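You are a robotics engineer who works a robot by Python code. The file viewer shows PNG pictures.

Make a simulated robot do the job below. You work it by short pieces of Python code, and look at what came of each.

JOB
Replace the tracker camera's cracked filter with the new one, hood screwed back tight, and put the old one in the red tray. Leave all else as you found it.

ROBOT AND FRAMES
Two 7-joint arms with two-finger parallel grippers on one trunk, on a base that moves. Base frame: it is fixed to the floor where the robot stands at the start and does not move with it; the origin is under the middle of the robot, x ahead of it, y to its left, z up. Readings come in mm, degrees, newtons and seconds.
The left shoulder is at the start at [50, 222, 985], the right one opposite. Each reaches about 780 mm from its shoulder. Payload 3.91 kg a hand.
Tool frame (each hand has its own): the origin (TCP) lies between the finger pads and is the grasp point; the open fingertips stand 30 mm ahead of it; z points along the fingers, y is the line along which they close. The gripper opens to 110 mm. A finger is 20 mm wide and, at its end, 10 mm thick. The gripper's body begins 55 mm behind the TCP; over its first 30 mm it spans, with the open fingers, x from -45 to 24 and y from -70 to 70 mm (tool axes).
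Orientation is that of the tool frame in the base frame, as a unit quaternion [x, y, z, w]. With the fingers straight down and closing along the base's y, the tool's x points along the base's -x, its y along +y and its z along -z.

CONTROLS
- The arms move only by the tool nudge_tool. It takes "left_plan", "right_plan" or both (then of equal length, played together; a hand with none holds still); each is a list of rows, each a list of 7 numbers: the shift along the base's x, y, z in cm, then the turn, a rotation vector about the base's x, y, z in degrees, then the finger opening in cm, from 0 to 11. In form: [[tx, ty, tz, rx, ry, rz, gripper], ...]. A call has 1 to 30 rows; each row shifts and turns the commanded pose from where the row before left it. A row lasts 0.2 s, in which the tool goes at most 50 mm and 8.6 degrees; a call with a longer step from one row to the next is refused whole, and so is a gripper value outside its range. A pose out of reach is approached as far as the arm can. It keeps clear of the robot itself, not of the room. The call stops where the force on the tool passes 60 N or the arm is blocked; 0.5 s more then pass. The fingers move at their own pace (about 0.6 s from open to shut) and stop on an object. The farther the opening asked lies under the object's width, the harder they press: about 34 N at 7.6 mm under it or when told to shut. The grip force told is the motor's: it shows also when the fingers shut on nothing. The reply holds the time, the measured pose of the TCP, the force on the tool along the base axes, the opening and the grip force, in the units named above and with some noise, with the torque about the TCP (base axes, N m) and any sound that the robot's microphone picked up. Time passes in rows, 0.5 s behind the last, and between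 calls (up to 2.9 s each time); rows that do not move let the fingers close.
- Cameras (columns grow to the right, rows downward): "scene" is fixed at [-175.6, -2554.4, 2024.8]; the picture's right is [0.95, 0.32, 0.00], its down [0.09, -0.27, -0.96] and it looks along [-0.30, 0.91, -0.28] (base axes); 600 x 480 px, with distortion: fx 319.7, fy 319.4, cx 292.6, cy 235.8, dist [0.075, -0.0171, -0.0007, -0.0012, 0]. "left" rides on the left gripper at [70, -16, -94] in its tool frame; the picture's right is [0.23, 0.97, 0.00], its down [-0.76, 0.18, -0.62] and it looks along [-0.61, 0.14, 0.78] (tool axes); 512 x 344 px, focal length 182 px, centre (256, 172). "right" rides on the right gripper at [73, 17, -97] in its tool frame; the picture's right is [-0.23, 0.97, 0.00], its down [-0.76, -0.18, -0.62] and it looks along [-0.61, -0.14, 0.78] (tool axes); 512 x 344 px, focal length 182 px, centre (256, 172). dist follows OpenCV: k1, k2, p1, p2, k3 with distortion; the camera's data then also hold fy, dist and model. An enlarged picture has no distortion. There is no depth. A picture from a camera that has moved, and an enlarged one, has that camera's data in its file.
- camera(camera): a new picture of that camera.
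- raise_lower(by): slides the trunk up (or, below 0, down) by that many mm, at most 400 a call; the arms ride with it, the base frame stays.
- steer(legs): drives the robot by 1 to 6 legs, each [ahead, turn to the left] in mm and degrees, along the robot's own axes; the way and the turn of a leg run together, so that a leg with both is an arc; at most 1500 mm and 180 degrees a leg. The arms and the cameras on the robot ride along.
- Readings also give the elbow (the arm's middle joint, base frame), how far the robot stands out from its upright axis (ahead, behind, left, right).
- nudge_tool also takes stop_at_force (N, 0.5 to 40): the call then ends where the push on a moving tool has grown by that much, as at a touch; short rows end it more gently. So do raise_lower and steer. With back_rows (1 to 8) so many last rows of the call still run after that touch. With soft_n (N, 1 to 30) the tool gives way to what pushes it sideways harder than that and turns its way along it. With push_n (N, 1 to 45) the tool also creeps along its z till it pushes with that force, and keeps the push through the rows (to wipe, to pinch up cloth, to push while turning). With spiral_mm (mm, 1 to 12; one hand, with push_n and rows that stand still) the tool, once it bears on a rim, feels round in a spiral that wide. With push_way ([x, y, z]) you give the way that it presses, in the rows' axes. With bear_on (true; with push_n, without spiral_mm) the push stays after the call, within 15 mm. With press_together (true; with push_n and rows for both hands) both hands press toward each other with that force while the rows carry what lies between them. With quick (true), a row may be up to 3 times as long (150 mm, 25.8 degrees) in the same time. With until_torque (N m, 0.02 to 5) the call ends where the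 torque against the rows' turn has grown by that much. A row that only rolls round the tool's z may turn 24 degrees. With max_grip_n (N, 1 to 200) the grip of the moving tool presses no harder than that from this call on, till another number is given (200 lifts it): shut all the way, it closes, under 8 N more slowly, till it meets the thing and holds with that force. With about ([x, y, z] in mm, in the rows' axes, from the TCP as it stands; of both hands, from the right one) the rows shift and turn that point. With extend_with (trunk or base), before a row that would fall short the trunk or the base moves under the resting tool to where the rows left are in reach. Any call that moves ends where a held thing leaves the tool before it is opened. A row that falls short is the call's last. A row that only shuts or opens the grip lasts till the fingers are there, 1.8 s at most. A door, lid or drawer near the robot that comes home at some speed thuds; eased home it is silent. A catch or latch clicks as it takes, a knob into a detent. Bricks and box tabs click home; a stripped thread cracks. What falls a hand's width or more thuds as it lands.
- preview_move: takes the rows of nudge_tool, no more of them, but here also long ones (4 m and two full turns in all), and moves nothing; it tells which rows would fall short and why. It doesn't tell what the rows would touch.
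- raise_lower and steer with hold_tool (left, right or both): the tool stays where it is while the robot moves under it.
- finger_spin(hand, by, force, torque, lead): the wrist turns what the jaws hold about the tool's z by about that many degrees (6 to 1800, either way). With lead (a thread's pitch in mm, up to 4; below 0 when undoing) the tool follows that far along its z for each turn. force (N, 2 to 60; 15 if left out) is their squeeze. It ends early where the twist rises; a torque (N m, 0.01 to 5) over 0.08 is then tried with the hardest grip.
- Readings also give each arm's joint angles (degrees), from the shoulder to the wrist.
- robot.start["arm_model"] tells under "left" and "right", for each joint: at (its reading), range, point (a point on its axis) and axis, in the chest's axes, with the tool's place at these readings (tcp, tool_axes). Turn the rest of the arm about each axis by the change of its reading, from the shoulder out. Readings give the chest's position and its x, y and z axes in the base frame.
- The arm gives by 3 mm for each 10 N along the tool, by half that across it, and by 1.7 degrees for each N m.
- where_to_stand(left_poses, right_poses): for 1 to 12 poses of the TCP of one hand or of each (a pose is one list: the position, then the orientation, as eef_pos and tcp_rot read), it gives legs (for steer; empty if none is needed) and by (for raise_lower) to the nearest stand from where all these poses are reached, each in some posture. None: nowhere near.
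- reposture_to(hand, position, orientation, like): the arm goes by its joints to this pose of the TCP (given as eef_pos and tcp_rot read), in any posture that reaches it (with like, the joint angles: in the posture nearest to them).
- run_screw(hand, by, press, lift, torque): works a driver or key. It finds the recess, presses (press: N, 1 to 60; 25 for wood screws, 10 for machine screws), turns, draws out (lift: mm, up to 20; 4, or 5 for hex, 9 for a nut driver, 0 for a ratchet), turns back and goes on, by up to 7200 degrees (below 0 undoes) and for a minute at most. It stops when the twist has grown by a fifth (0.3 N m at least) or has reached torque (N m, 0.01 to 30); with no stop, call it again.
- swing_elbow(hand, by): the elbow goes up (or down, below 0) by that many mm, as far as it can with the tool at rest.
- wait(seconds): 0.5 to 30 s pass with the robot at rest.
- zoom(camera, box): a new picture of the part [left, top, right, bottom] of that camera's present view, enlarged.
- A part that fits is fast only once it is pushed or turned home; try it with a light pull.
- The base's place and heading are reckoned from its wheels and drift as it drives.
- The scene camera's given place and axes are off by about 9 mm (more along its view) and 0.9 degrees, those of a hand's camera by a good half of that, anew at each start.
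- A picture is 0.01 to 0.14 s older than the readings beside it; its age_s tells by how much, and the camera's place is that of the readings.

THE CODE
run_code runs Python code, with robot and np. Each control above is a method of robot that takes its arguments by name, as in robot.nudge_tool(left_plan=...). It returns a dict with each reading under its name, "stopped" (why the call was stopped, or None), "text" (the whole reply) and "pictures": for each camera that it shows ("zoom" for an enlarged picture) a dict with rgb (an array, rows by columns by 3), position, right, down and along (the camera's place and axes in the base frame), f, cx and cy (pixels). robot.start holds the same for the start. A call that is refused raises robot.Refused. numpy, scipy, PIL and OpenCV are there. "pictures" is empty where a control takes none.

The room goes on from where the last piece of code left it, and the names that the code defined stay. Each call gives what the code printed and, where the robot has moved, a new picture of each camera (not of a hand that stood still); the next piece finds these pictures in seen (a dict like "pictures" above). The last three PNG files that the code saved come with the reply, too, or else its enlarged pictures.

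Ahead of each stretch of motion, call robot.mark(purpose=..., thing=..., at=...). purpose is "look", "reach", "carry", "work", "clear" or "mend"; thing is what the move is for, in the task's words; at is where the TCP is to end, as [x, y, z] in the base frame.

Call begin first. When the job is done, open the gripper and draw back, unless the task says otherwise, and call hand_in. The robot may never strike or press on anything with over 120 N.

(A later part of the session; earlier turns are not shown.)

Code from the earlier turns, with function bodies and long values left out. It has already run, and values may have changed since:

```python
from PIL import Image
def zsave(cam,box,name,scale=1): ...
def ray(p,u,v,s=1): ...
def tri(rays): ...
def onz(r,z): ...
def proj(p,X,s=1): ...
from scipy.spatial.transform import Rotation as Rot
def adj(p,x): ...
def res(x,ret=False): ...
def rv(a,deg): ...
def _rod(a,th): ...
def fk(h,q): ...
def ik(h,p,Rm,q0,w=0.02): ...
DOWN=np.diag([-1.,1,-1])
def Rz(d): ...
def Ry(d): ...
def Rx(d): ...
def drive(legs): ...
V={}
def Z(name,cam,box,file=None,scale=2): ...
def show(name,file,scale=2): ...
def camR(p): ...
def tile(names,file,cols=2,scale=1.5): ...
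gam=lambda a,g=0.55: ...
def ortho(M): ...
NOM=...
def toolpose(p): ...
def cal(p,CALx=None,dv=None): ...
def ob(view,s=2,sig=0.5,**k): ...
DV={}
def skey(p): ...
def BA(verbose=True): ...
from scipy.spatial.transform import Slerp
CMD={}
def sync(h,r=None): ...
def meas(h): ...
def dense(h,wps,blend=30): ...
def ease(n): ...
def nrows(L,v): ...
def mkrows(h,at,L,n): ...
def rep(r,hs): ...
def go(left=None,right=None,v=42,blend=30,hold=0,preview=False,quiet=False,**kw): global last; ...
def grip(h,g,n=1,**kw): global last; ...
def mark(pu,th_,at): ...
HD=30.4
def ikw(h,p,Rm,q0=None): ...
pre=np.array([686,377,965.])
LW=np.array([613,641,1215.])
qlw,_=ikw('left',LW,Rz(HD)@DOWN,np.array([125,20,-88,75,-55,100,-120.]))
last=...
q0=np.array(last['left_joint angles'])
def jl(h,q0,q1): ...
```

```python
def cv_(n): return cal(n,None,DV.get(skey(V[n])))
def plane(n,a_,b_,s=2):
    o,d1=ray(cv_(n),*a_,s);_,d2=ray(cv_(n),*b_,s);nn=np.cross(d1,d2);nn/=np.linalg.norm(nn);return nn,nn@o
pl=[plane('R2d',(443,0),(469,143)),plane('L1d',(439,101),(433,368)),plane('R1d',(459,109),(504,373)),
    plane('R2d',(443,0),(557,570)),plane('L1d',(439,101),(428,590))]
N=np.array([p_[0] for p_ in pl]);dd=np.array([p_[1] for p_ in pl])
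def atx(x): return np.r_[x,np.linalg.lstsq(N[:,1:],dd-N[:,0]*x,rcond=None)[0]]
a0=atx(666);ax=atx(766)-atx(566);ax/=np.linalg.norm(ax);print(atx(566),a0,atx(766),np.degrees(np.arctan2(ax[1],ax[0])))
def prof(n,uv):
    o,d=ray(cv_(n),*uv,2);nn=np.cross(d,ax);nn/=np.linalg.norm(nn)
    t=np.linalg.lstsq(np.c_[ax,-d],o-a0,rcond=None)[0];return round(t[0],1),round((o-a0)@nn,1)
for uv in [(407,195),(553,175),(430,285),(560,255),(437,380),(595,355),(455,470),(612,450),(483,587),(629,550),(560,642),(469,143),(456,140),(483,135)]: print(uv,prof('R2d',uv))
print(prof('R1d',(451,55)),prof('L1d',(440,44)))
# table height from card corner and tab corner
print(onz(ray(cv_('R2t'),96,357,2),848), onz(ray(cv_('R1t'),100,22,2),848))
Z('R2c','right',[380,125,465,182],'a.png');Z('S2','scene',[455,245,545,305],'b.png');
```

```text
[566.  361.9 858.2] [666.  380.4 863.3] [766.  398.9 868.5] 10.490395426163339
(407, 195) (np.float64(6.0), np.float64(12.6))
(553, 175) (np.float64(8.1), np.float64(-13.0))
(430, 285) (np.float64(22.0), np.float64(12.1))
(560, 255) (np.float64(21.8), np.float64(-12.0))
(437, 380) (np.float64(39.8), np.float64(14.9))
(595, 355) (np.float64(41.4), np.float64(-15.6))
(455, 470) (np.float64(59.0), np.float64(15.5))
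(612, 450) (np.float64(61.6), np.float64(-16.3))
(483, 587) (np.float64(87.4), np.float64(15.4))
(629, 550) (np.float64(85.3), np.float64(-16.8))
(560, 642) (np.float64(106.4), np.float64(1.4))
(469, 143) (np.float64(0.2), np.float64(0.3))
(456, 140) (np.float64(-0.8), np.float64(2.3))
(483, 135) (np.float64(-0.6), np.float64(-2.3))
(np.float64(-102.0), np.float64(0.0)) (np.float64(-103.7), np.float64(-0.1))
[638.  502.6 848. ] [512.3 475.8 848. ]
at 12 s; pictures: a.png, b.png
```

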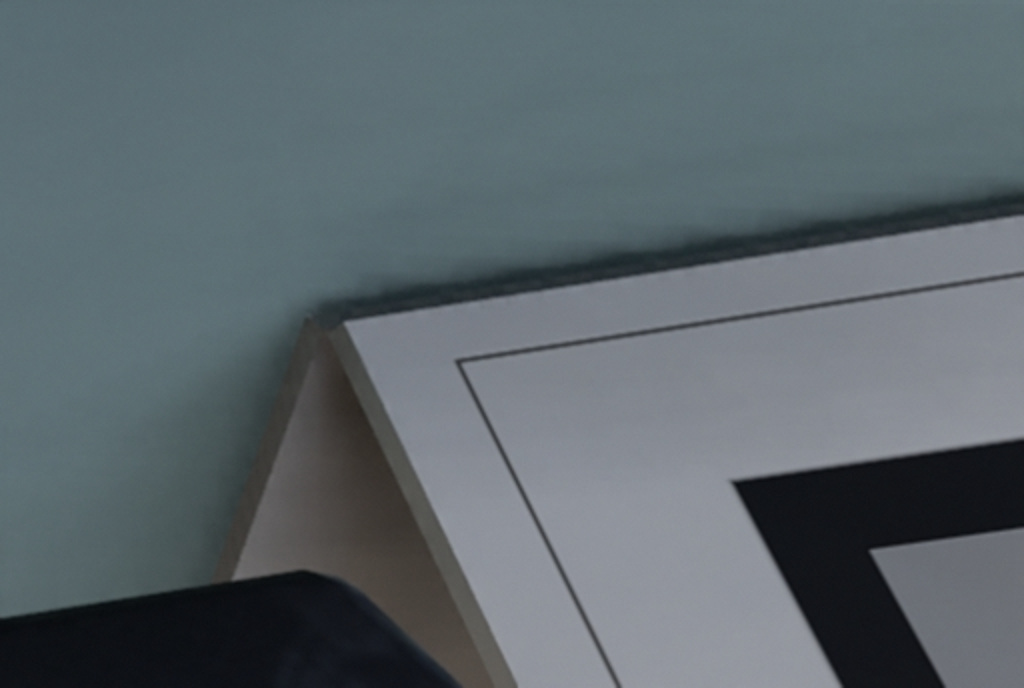

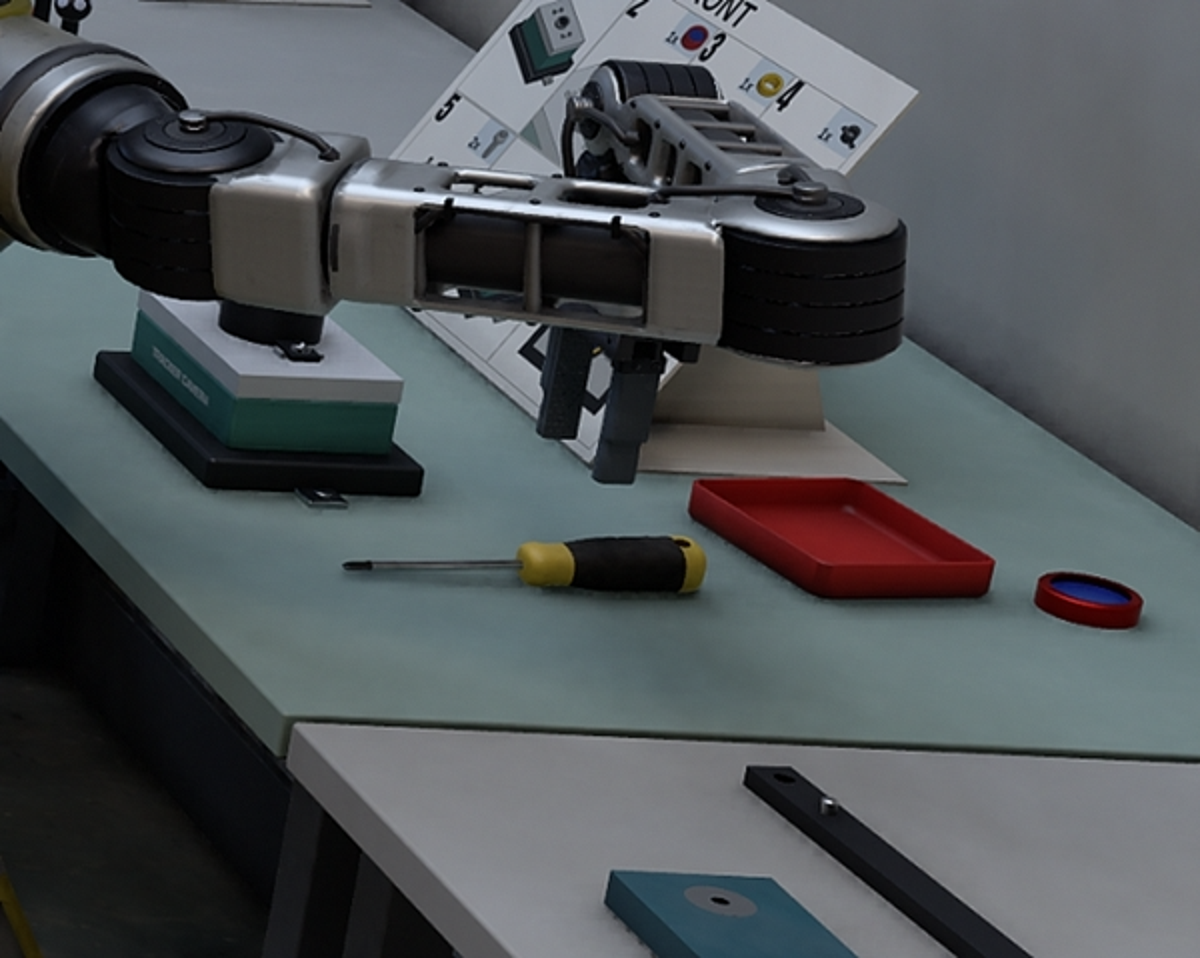

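```python
DRV0=(a0.copy(),ax.copy())
sync('right')
gp=a0+16*ax;gp[2]=884;RG=Rz(10.5)@DOWN
mark('reach','screwdriver',gp)
go(right=[(gp,RG,48)],v=25)
grip('right',0)
Z('R3d','right',[160,50,360,184],'a.png');
```

```text
t 13.8 stopped: None chest [270.0, 394.4, 1120.2] right joints allow a turn about the tool's z of: [260.0, -70.0]
  right cam-pos [682.2 381.3 883.3] eef [683.0, 381.5, 883.0] err [ 0.5 -2.1 -0.7] [-0.  -0.2 -0.3] F [0.2, 0.8, -0.5] T [0.0, 0.0, 0.01] open 46.7 0.0 q [93.1, 59.8, -103.8, 125.8, -95.5, 80.1, -93.5]
t 14.7 stopped: None chest [270.0, 394.4, 1120.2] left_mean force: [-0.16, -0.04, 0.0] right_mean force: [0.09, 0.16, 0.14] right joints allow a turn about the tool's z of: [260.0, -70.0]
  right cam-pos [681.9 381.2 883.3] eef [682.6, 381.4, 882.9] err [ 0.1 -2.1 -0.7] [-0.1 -0.1 -0.2] F [0.5, -0.4, 0.2] T [0.01, -0.02, 0.02] open 26.6 34.0 q [93.1, 59.8, -103.8, 125.8, -95.5, 80.1, -93.6]
at 15 s; pictures: scene, right, a.png
```

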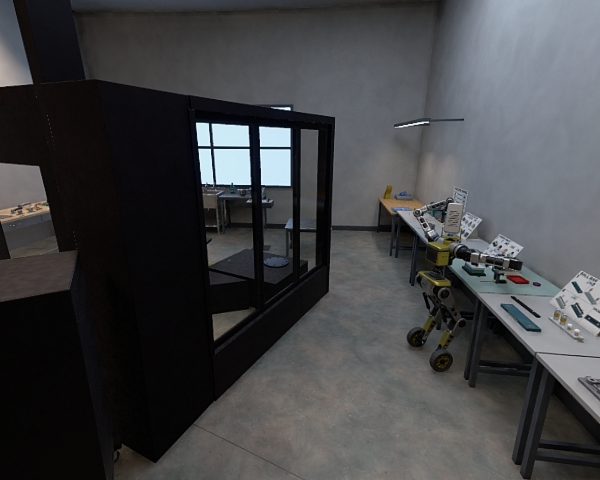

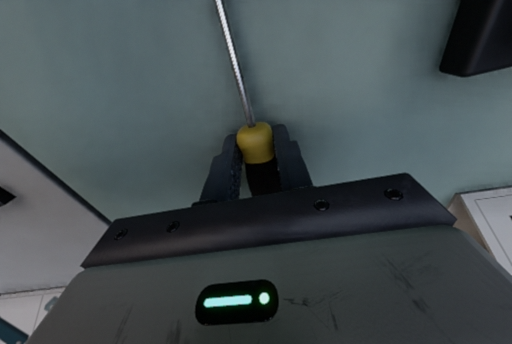

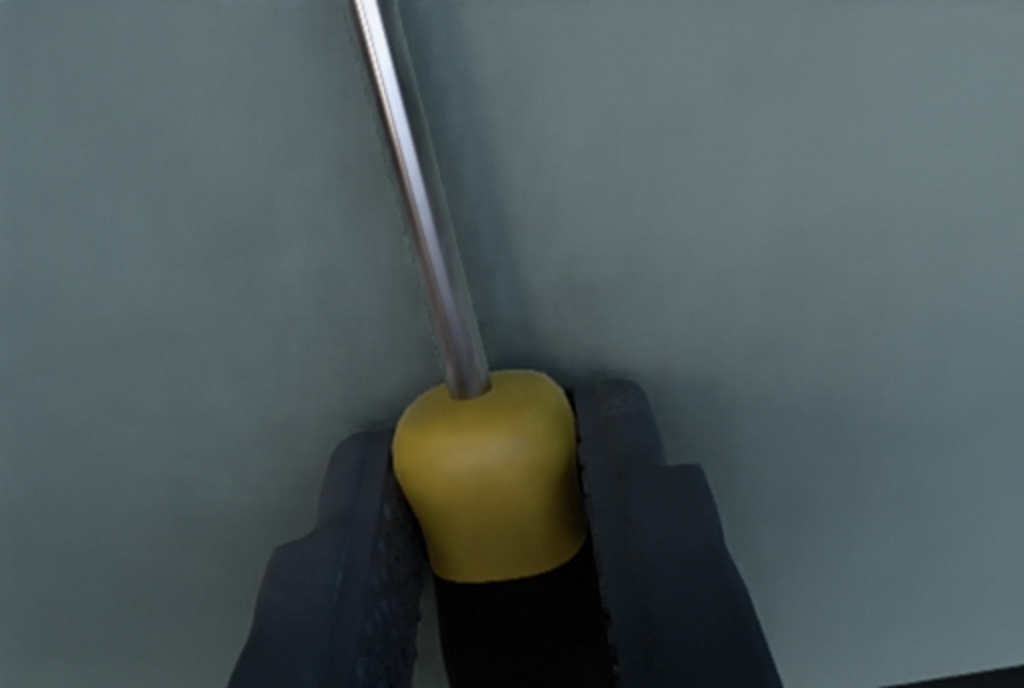

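```python
GRASP0=meas('right')
CH=np.array(last['chest position'])
ok=False
for pr,qq in [((420,40,80),[115,15,-75,75,-65,112,-110]),((400,100,70),[120,25,-85,88,-60,108,-115]),((390,150,60),[125,35,-90,95,-58,108,-120]),((380,200,40),[128,46,-97,100,-58,105,-122]),((330,300,0),[125,68,-95,115,-62,109,-130])]:
    tgt=CH+Rz(HD)@np.array(pr,float)
    q1,e=ik('left',np.array(pr,float),DOWN,np.array(qq,float),w=0.001)
    mark('reach','screwdriver',tgt)
    try:
        last=robot.reposture_to(hand='left',position=tgt.tolist(),orientation=Rot.from_matrix(Rz(HD)@DOWN).as_quat().tolist(),like=q1.tolist())
        CMD['left'][:2]=[tgt,Rz(HD)@DOWN];print(pr,q1);rep(last,['left','right']);ok=True;break
    except robot.Refused as e: print(pr,q1,'refused',e)
```

```text
(420, 40, 80) [ 123.8   14.4  -86.4   73.6  -60.5  109.6 -114.5] refused it found no way there; nothing moved
(400, 100, 70) [ 127.9   26.9  -91.8   86.9  -56.2  106.4 -115.6] refused it found no way there; nothing moved
(390, 150, 60) [ 130.9   36.2  -96.3   94.2  -55.3  105.3 -119.2] refused it found no way there; nothing moved
(380, 200, 40) [ 135.7   45.4 -104.3  101.2  -55.3  102.6 -124.4]
t 19.7 stopped: None chest [270.1, 393.4, 1120.5]
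  left cam-pos [ 496.6  759.8 1160.4] eef [497.5, 760.3, 1159.5] err [0.1 0.6 0.2] [-0.1  0.3 -0.1] F [-0.5, -0.2, 0.4] T [-0.02, 0.02, -0.03] open 110.0 0.2 q [132.1, 46.1, -99.6, 100.9, -57.0, 105.1, -123.2]
  right cam-pos [681.9 381.2 883.2] eef [682.6, 381.4, 882.9] err [ 0.2 -2.1 -0.8] [-0.1 -0.1 -0.2] F [0.3, 0.4, -0.2] T [0.0, 0.0, 0.03] open 26.6 33.8 q [93.2, 59.8, -103.8, 125.8, -95.3, 80.2, -93.6]
at 20 s; pictures: scene, left
```

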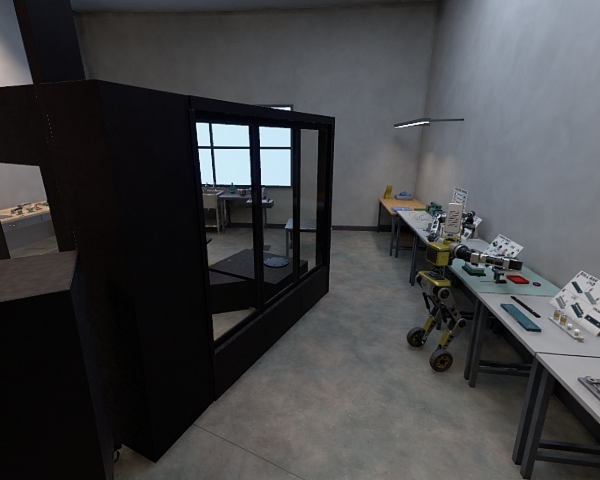

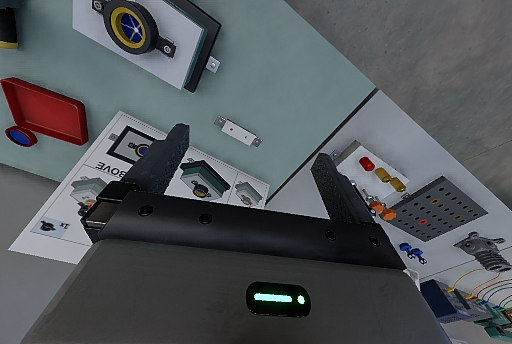

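```python
Z('L2t','left',[68,0,228,107],'a.png');Z('L2h','left',[195,103,280,160],'b.png');Z('L2f','left',[0,70,128,156],'c.png')
HP=np.array([613,641,1100.])
for yaw in (50,70,90,105):
    RH=Rz(HD+yaw)@Ry(-90)@DOWN
    pR=HP-RH[:,2]*19
    wp=[(CMD['right'][0]+[0,0,90],None),(np.array([665,470,1090.]),Slerp([0,1],Rot.from_matrix([RG,RH]))(0.6).as_matrix()),(pR,RH)]
    print(yaw,ikw('right',pR,RH))
    go(right=wp,left=[([613,641,1235],Rz(HD+yaw-90)@DOWN,60)],preview=True,blend=60)
```

```text
50 (array([  44.7,   29.9,  -49.3,  135.5, -161.5,   47.6, -140.8]), np.float64(0.013130017261258344))
20 rows; right hand would fall short: row 12, 13, 14, 15, 16, 17 (row 12: joint 4 at its end (1 is at the shoulder); short by 15.0 mm and 7.0 degrees; another posture of the arm reaches the last pose; with extend_with the robot looks for a place from which the rows are in reach)
70 (array([  75.1,   47.5,  -77.6,  124.6, -137.3,    8.7, -140.6]), np.float64(0.003763376245617303))
21 rows; every row is in reach
90 (array([ 108.6,   40.8, -117.3,  108.3, -139.7,  -32.6, -125.6]), np.float64(0.003843440424828382))
23 rows; right hand would fall short: row 18, 19, 20, 21, 22 (row 18: joint 7 at its end (1 is at the shoulder); short by 16.0 mm and 5.0 degrees; another posture of the arm reaches the last pose; with extend_with the robot looks for a place from which the rows are in reach)
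105 (array([ 110.8,   31.8, -123.4,   93.6, -146.1,  -55.2, -117.3]), np.float64(0.004095272883525183))
24 rows; right hand would fall short: row 17, 18, 19, 20, 21, 22, 23, 24 (row 17: joint 7 at its end (1 is at the shoulder); short by 6.0 mm and 2.0 degrees; another posture of the arm reaches the last pose; with extend_with the robot looks for a place from which the rows are in reach)
at 20 s; pictures: scene, a.png, b.png, c.png
```

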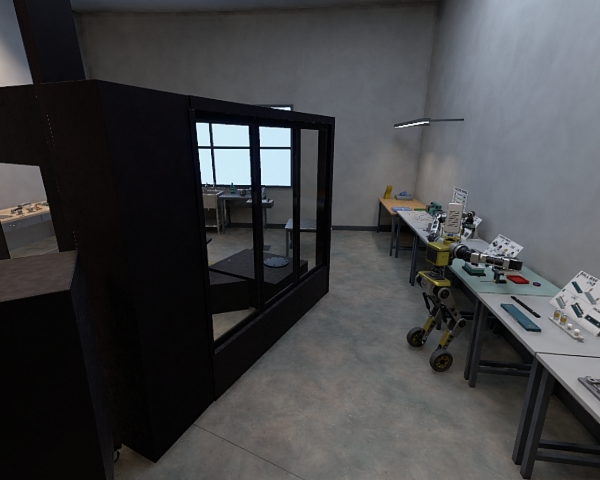

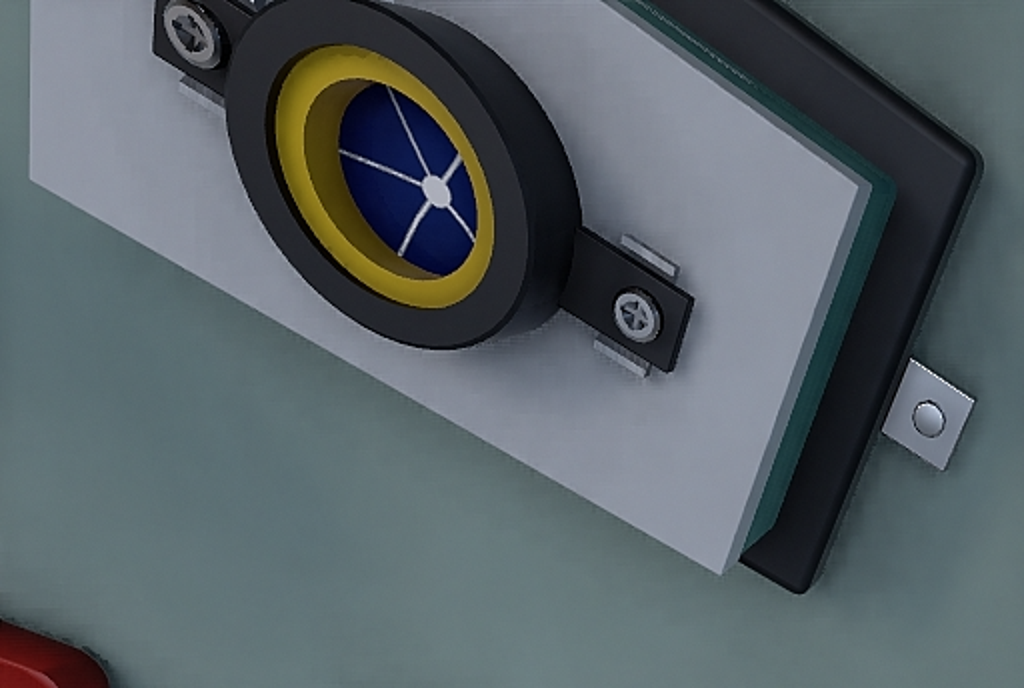

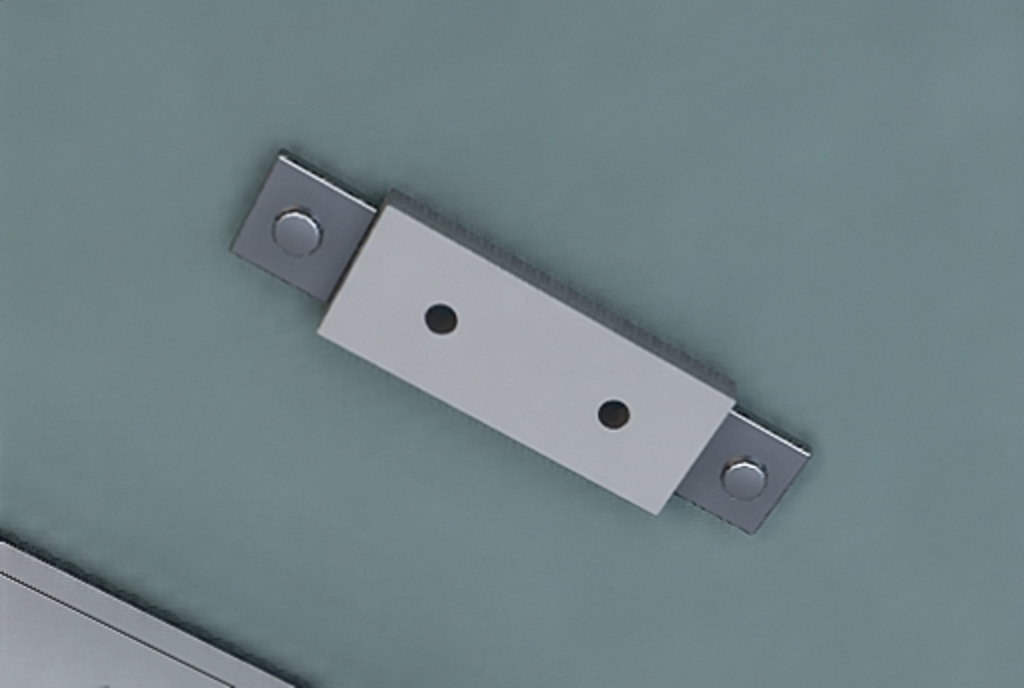

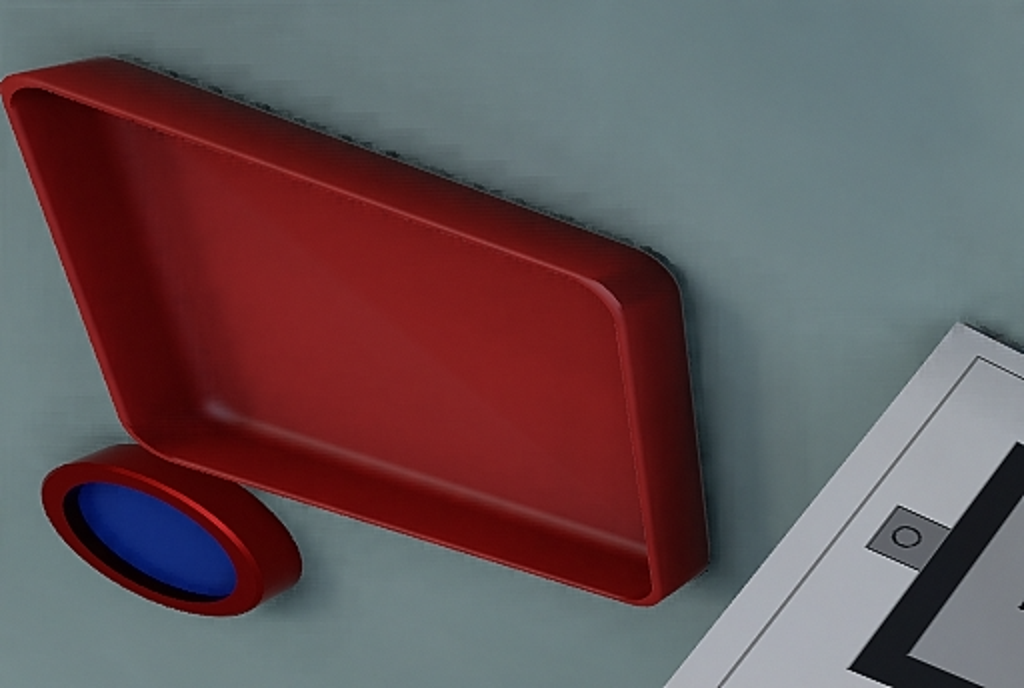

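```python
ob('L2t',B=(858,186),C=(721,575),D=(30,179),bL=(929,420),sR=(191,35),sL=(636,316),crack=(437,192))
ob('L2h',h1=(441,319),h2=(614,414),hb=(297,235),k1=(387,204),k2=(318,332),k3=(656,515))
ob('L2f',c0=(978,357),c1=(1017,442));ob('R2c',c0=(458,361),c1=(732,481));ob('R1f',c0=(910,77),c1=(977,149))
BA()
yaw=70;RH=Rz(HD+yaw)@Ry(-90)@DOWN;pR=HP-RH[:,2]*19
RL=Rz(HD+yaw-90)@DOWN
wp=[(CMD['right'][0]+[0,0,90],None),(np.array([675,480,1090.]),Slerp([0,1],Rot.from_matrix([RG,RH]))(0.6).as_matrix()),(pR,RH)]
at,L=dense('right',wp,60)
for s_ in np.linspace(0,L,12):
    p_,R_,_=at(s_);print(p_,'tip',p_+R_@[118,0,25],'butt',p_+R_@[-85,0,15],'cam',p_+R_@NOM['right'][0])
go(right=wp,left=[([613,641,1232],RL,60)],preview=True,blend=60);
```

```text
cost 28.1 n 80 finger [ 9.6 54.8 30.1]
left [-0.58, -0.32, -0.29, 10.24, -3.47, -9.19] [0.08, 0.11, 0.07, 0.54, 0.31, 0.84]
right [-0.29, 0.13, -0.34, -4.28, -2.76, -1.93] [0.09, 0.12, 0.08, 0.47, 0.3, 0.82]
scene [0.0, 0.0, -0.0, 0.0, -0.0, 0.0] [0.7, 0.7, 0.7, 12.0, 12.0, 12.0]
A [524.3 493.3 922.2] [0.5 0.5 1. ]
B [492.5 649.6 922.2] [0.5 0.5 1. ]
D [621.7 512.9 922.2] [0.5 0.4 1. ]
bL [536.2 686.1 854.7] [0.7 0.6 1.4]
c0 [755.  595.1 859.9] [0.8 0.5 1.1]
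c1 [760.6 616.1 875.7] [0.8 0.5 1.1]
crack [556.9 583.9 931.9] [0.6 0.4 1.2]
dhole [753.1 394.6 880. ] [1.5 0.5 2. ]
dneck [667.4 380.4 859.5] [0.8 0.5 2. ]
dtip [566.9 360.8 852.9] [2.2 2.4 4.7]
h1 [615.1 796.8 857.6] [0.9 0.7 1.4]
h2 [607.2 836.  857.6] [0.9 0.7 1.4]
hb [621.8 765.7 854.7] [0.9 0.6 1.4]
k1 [603.6 774.3 857.6] [0.9 0.6 1.4]
k2 [634.4 780.7 857.6] [0.9 0.6 1.4]
k3 [618.6 858.3 857.6] [1.  0.8 1.4]
sL [548.1 626.5 930.3] [0.6 0.4 1.1]
sR [566.6 535.9 930.3] [0.6 0.5 1.1]
[681.7 383.3 884. ] tip [565.7 361.8 859. ] butt [765.3 398.8 869. ] cam [606.6 386.7 981.4]
[681.6 385.3 949.3] tip [566.2 362.5 922.5] butt [765.1 402.3 935.5] cam [ 605.3  385.9 1045.8]
[680.9 395.7 988.2] tip [569.5 367.  952. ] butt [763.4 420.1 981.6] cam [ 599.2  381.6 1079.2]
[ 679.7  412.1 1008.5] tip [576.6 376.4 957.1] butt [ 758.7  446.5 1014.1] cam [ 592.8  375.4 1087.5]
[ 678.6  428.7 1028.4] tip [586.1 389.4 961.7] butt [ 751.5  470.8 1047.1] cam [ 590.5  370.7 1091.7]
[ 677.4  445.2 1048.2] tip [597.2 405.9 967.2] butt [ 742.3  492.2 1080.3] cam [ 592.3  368.6 1093.2]
[ 676.3  461.7 1068.1] tip [609.4 426.  974.3] butt [ 731.3  510.6 1113.1] cam [ 598.1  369.9 1092.6]
[ 672.6  481.9 1084.8] tip [619.7 453.1 980.3] butt [ 716.5  529.5 1141.8] cam [ 605.2  379.  1087.9]
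[ 661.5  512.7 1092.3] tip [622.5 493.9 979.7] butt [ 693.6  556.1 1159.7] cam [ 608.1  403.4 1074. ]
[ 646.5  549.3 1094.9] tip [620.5 543.1 977.2] butt [ 666.5  585.4 1170.6] cam [ 609.6  438.5 1056.1]
[ 631.5  585.8 1097.4] tip [617.1 594.3 978. ] butt [ 639.7  612.3 1179.2] cam [ 613.   478.5 1040.1]
[ 616.4  622.3 1100. ] tip [611.9 646.9 982. ] butt [ 613.7  637.1 1185. ] cam [ 617.3  523.4 1026.8]
21 rows; every row is in reach
at 20 s; pictures: scene
```

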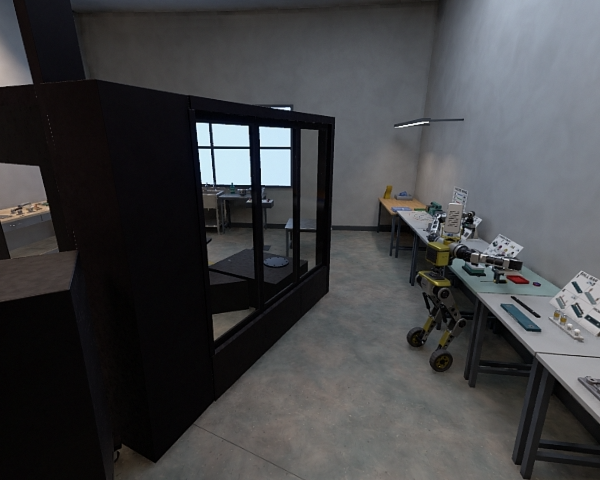

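```python
mark('carry','screwdriver',pR)
HANDWP=wp
go(right=wp,left=[([613,641,1232],RL,60)],blend=60)
Z('L3t','left',[90,0,330,161],'a.png');Z('R4','right',[130,0,400,181],'b.png');Z('S3','scene',[450,228,510,276],'c.png');
```

```text
t 21.9 stopped: stopped in row 9 (right hand): the held thing left the tool; the commanded pose is now the measured one chest [270.1, 393.6, 1120.4] left joints allow a turn about the tool's z of: [50.0, -320.0] right joints allow a turn about the tool's z of: [280.0, -60.0] stopped in row 9 (right hand): the held thing left the tool; the commanded pose is now the measured one
  left cam-pos [ 545.1  710.2 1187.5] eef [543.6, 711.0, 1188.9] err [-67.9  69.2 -44.5] [-0.   0.1 11.9] F [0.6, 0.6, 0.6] T [-0.05, 0.0, 0.01] open 88.6 0.1 q [131.6, 32.6, -96.8, 90.3, -54.4, 105.4, -127.5]
  right cam-pos [ 676.7  434.2 1039.8] eef [677.2, 433.8, 1038.2] err [  60.2 -188.1  -60.2] [-53.6  37.2 -46.3] F [0.6, 0.1, -0.1] T [0.0, 0.0, -0.01] open 0.1 22.8 q [107.5, 68.6, -89.0, 136.9, -91.0, 69.7, -112.1]
at 22 s; pictures: scene, right, left, a.png, b.png, c.png
```

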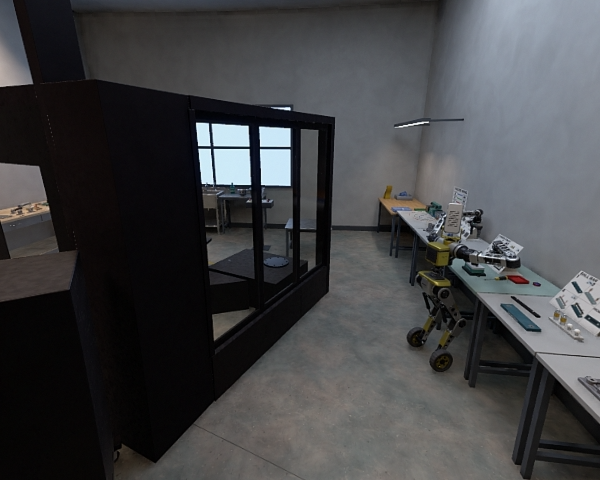

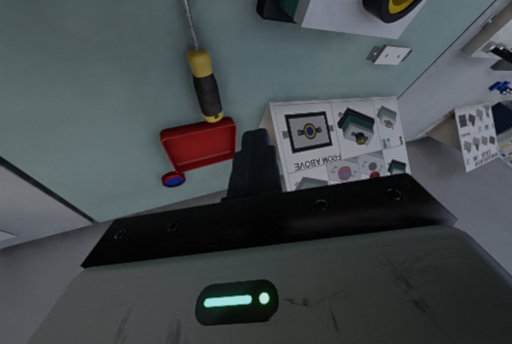

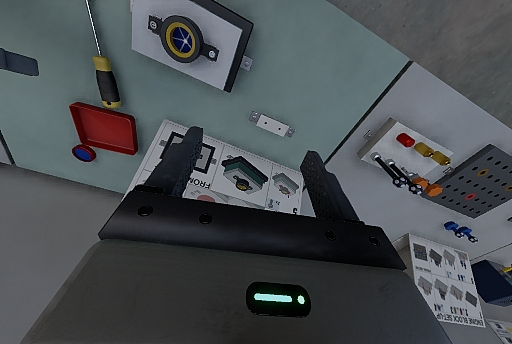

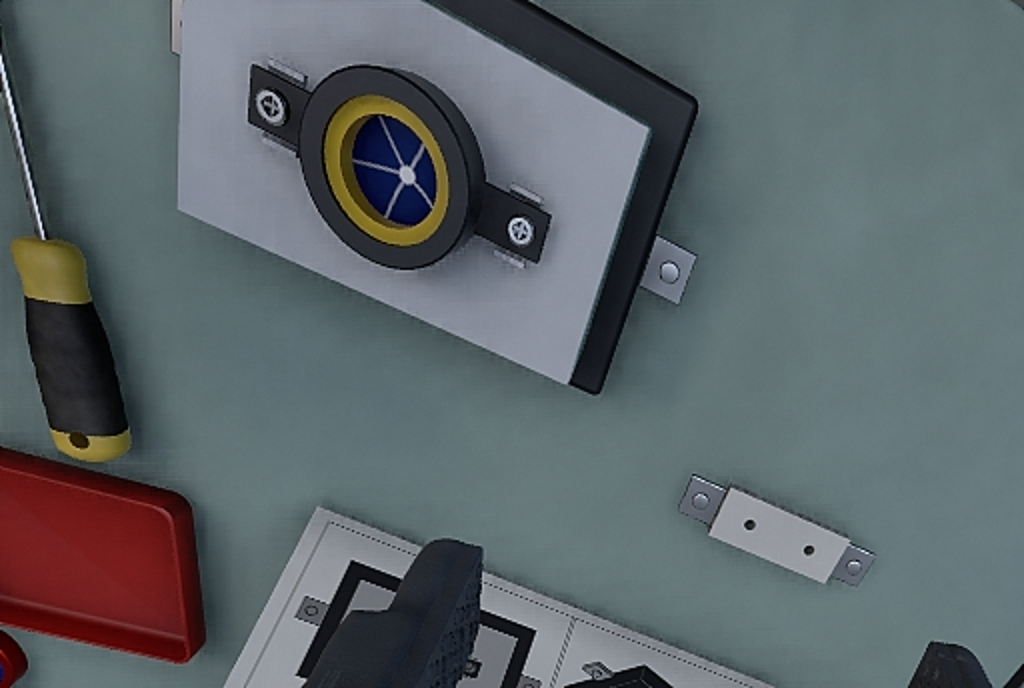

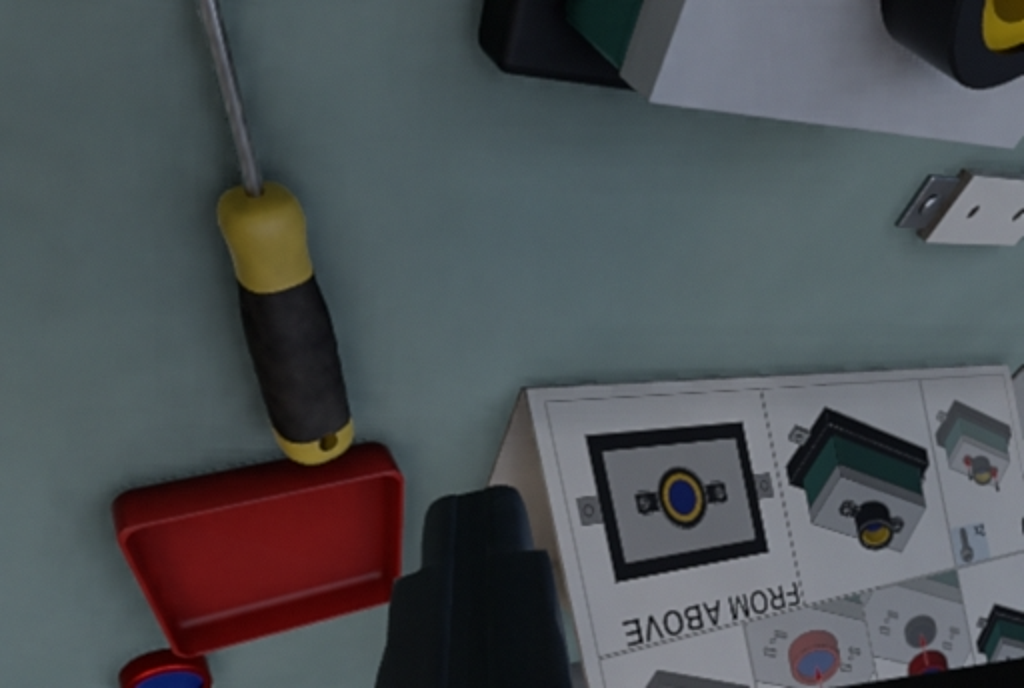

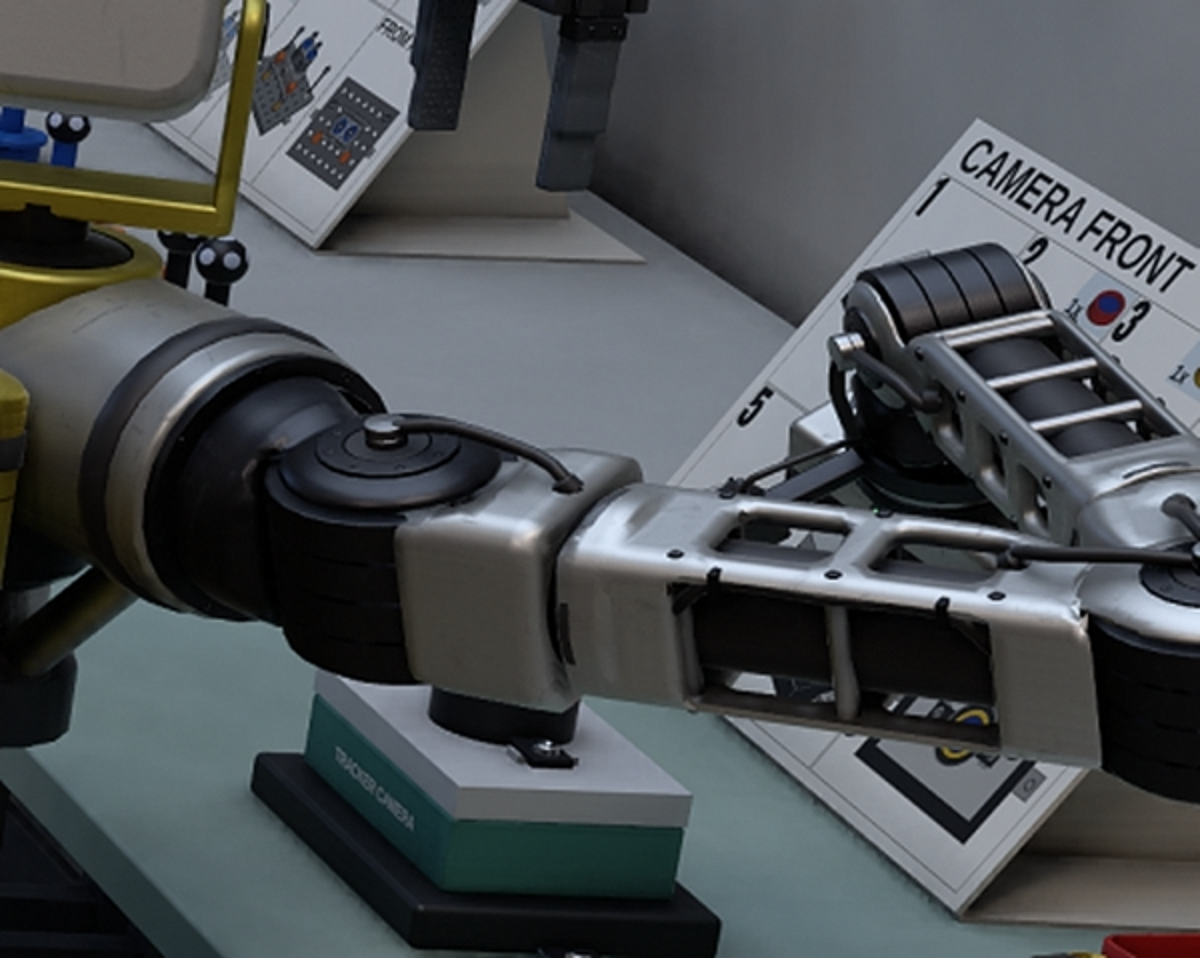

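```python
Z('S4','scene',[450,245,560,320],'a.png')
for h in ('left','right'):
    p=robot.camera(camera=h)['pictures'][h];print(p['position'],p['age_s']);Image.fromarray(p['rgb']).resize((1024,688),Image.BICUBIC).save(h+'.png')
print(last['text'])
```

```text
[ 486.4  668.3 1281.5] 0.029
[ 589.1  366.7 1094.2] 0.029
time: 21.9
left_eef_pos: [543.6, 711.0, 1188.9]
left_tcp_rot: [-0.193, 0.981, 0.001, -0.001]
left_wrist_force: [0.6, 0.6, 0.6]
left_wrist_torque: [-0.05, 0.0, 0.01]
left_opening: 88.6
left_gripper_force: 0.1
left_joint angles: [131.6, 32.6, -96.8, 90.3, -54.4, 105.4, -127.5]
left_elbow: [301.2, 835.2, 1290.5]
right_eef_pos: [677.2, 433.8, 1038.2]
right_tcp_rot: [-0.281, 0.918, 0.216, 0.181]
right_wrist_force: [0.6, 0.1, -0.1]
right_wrist_torque: [0.0, 0.0, -0.01]
right_opening: 0.1
right_gripper_force: 22.8
right_joint angles: [107.5, 68.6, -89.0, 136.9, -91.0, 69.7, -112.1]
right_elbow: [668.9, 57.7, 1159.2]
left joints allow a turn about the tool's z of: [50.0, -320.0]
right joints allow a turn about the tool's z of: [280.0, -60.0]
trunk travel left (down, up): [-362.0, 120.0]
robot x, y, heading: [267.8, 390.0, 30.4]
stands out: [443.0, 293.0, 431.0, 550.0]
chest position: [270.1, 393.6, 1120.4]
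chest axes: [[0.8631, 0.5051, -0.0002], [-0.5051, 0.8631, -0.0001], [0.0001, 0.0002, 1.0]]
stopped in row 9 (right hand): the held thing left the tool; the commanded pose is now the measured one
at 22 s; pictures: a.png, left.png, right.png
```

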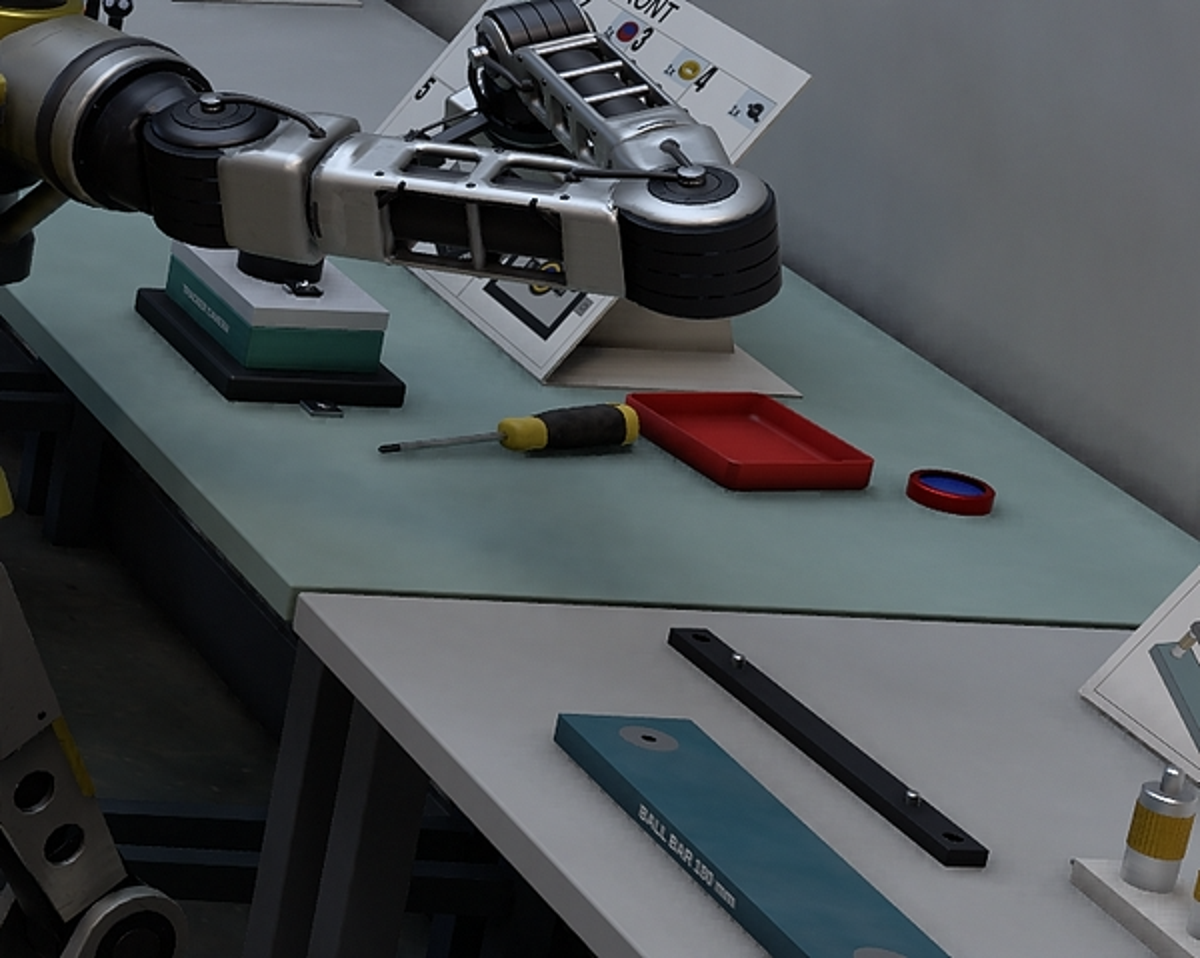

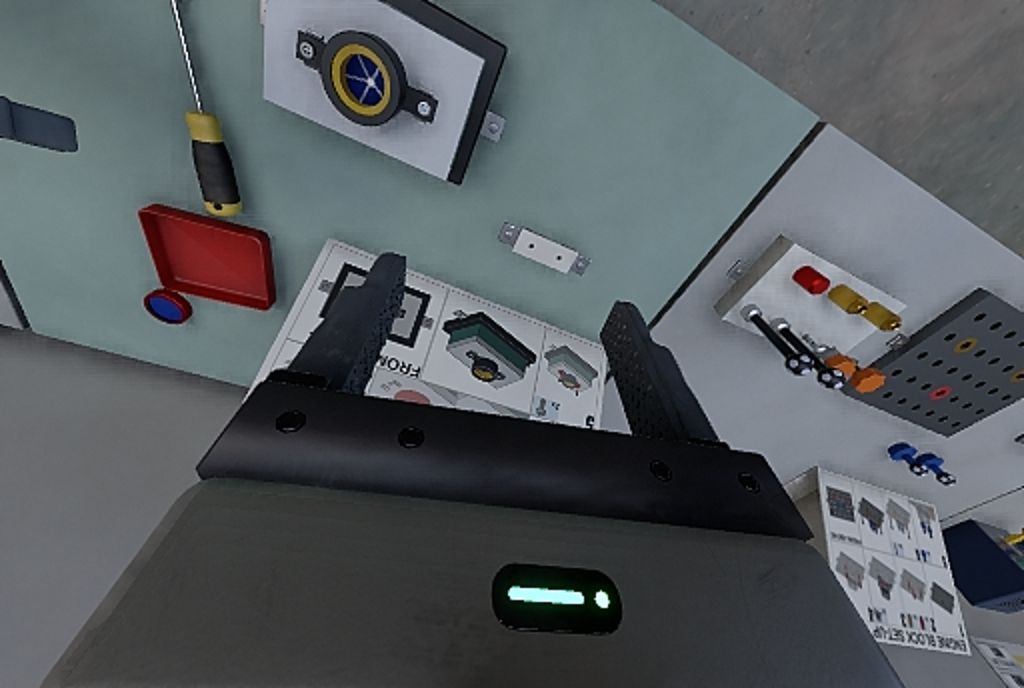

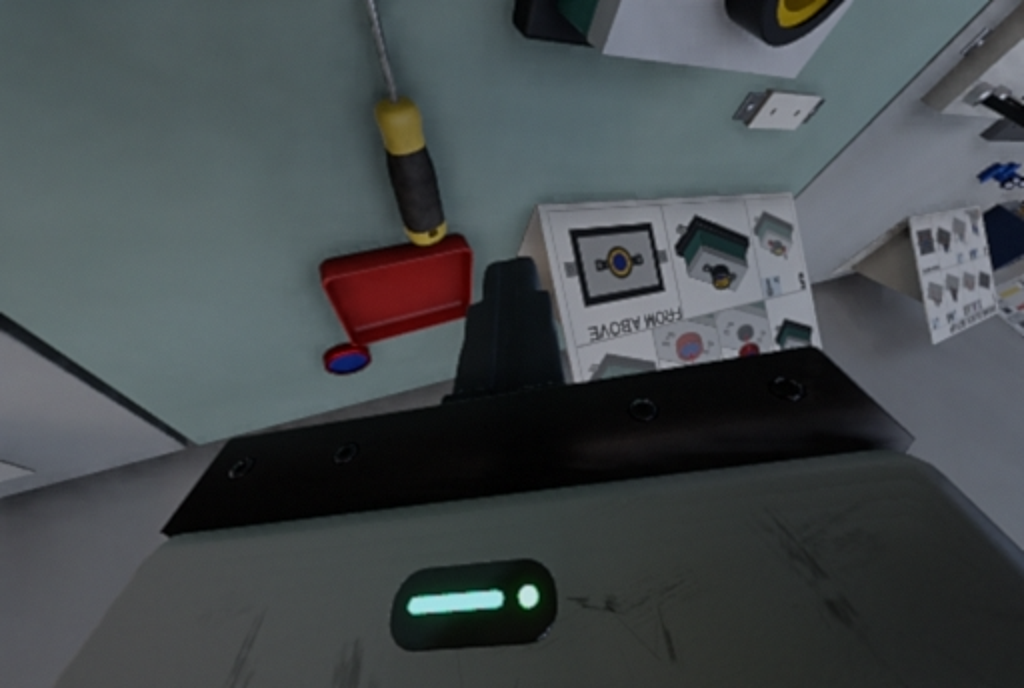

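```python
mark('mend','screwdriver',CMD['right'][0])
last=robot.wait(seconds=1.0);rep(last,['left','right'])
Z('L4d','left',[30,0,200,114],'a.png');Z('R5d','right',[100,0,300,134],'b.png');Z('S5','scene',[450,245,560,320],'c.png');
```

```text
t 23.1 stopped: None chest [270.1, 393.5, 1120.4] left_mean force: [0.15, 0.08, -0.03] right_mean force: [0.16, -0.1, 0.25]
  left cam-pos [ 545.   710.2 1187.5] eef [543.5, 710.9, 1188.9] err [-0.2  0.1 -0.1] [ 0. -0.  0.] F [0.4, -0.5, 0.8] T [0.02, -0.02, -0.02] open 88.6 0.1 q [131.6, 32.6, -96.8, 90.4, -54.4, 105.4, -127.5]
  right cam-pos [ 676.7  434.4 1039.8] eef [677.2, 433.8, 1038.2] err [ 0.1  0.2 -0. ] [-0.  0. -0.] F [-0.9, 0.1, -0.3] T [0.0, 0.01, 0.02] open 0.1 23.1 q [107.4, 68.5, -89.0, 136.9, -91.0, 69.8, -112.0]
at 23 s; pictures: scene, a.png, b.png, c.png
```

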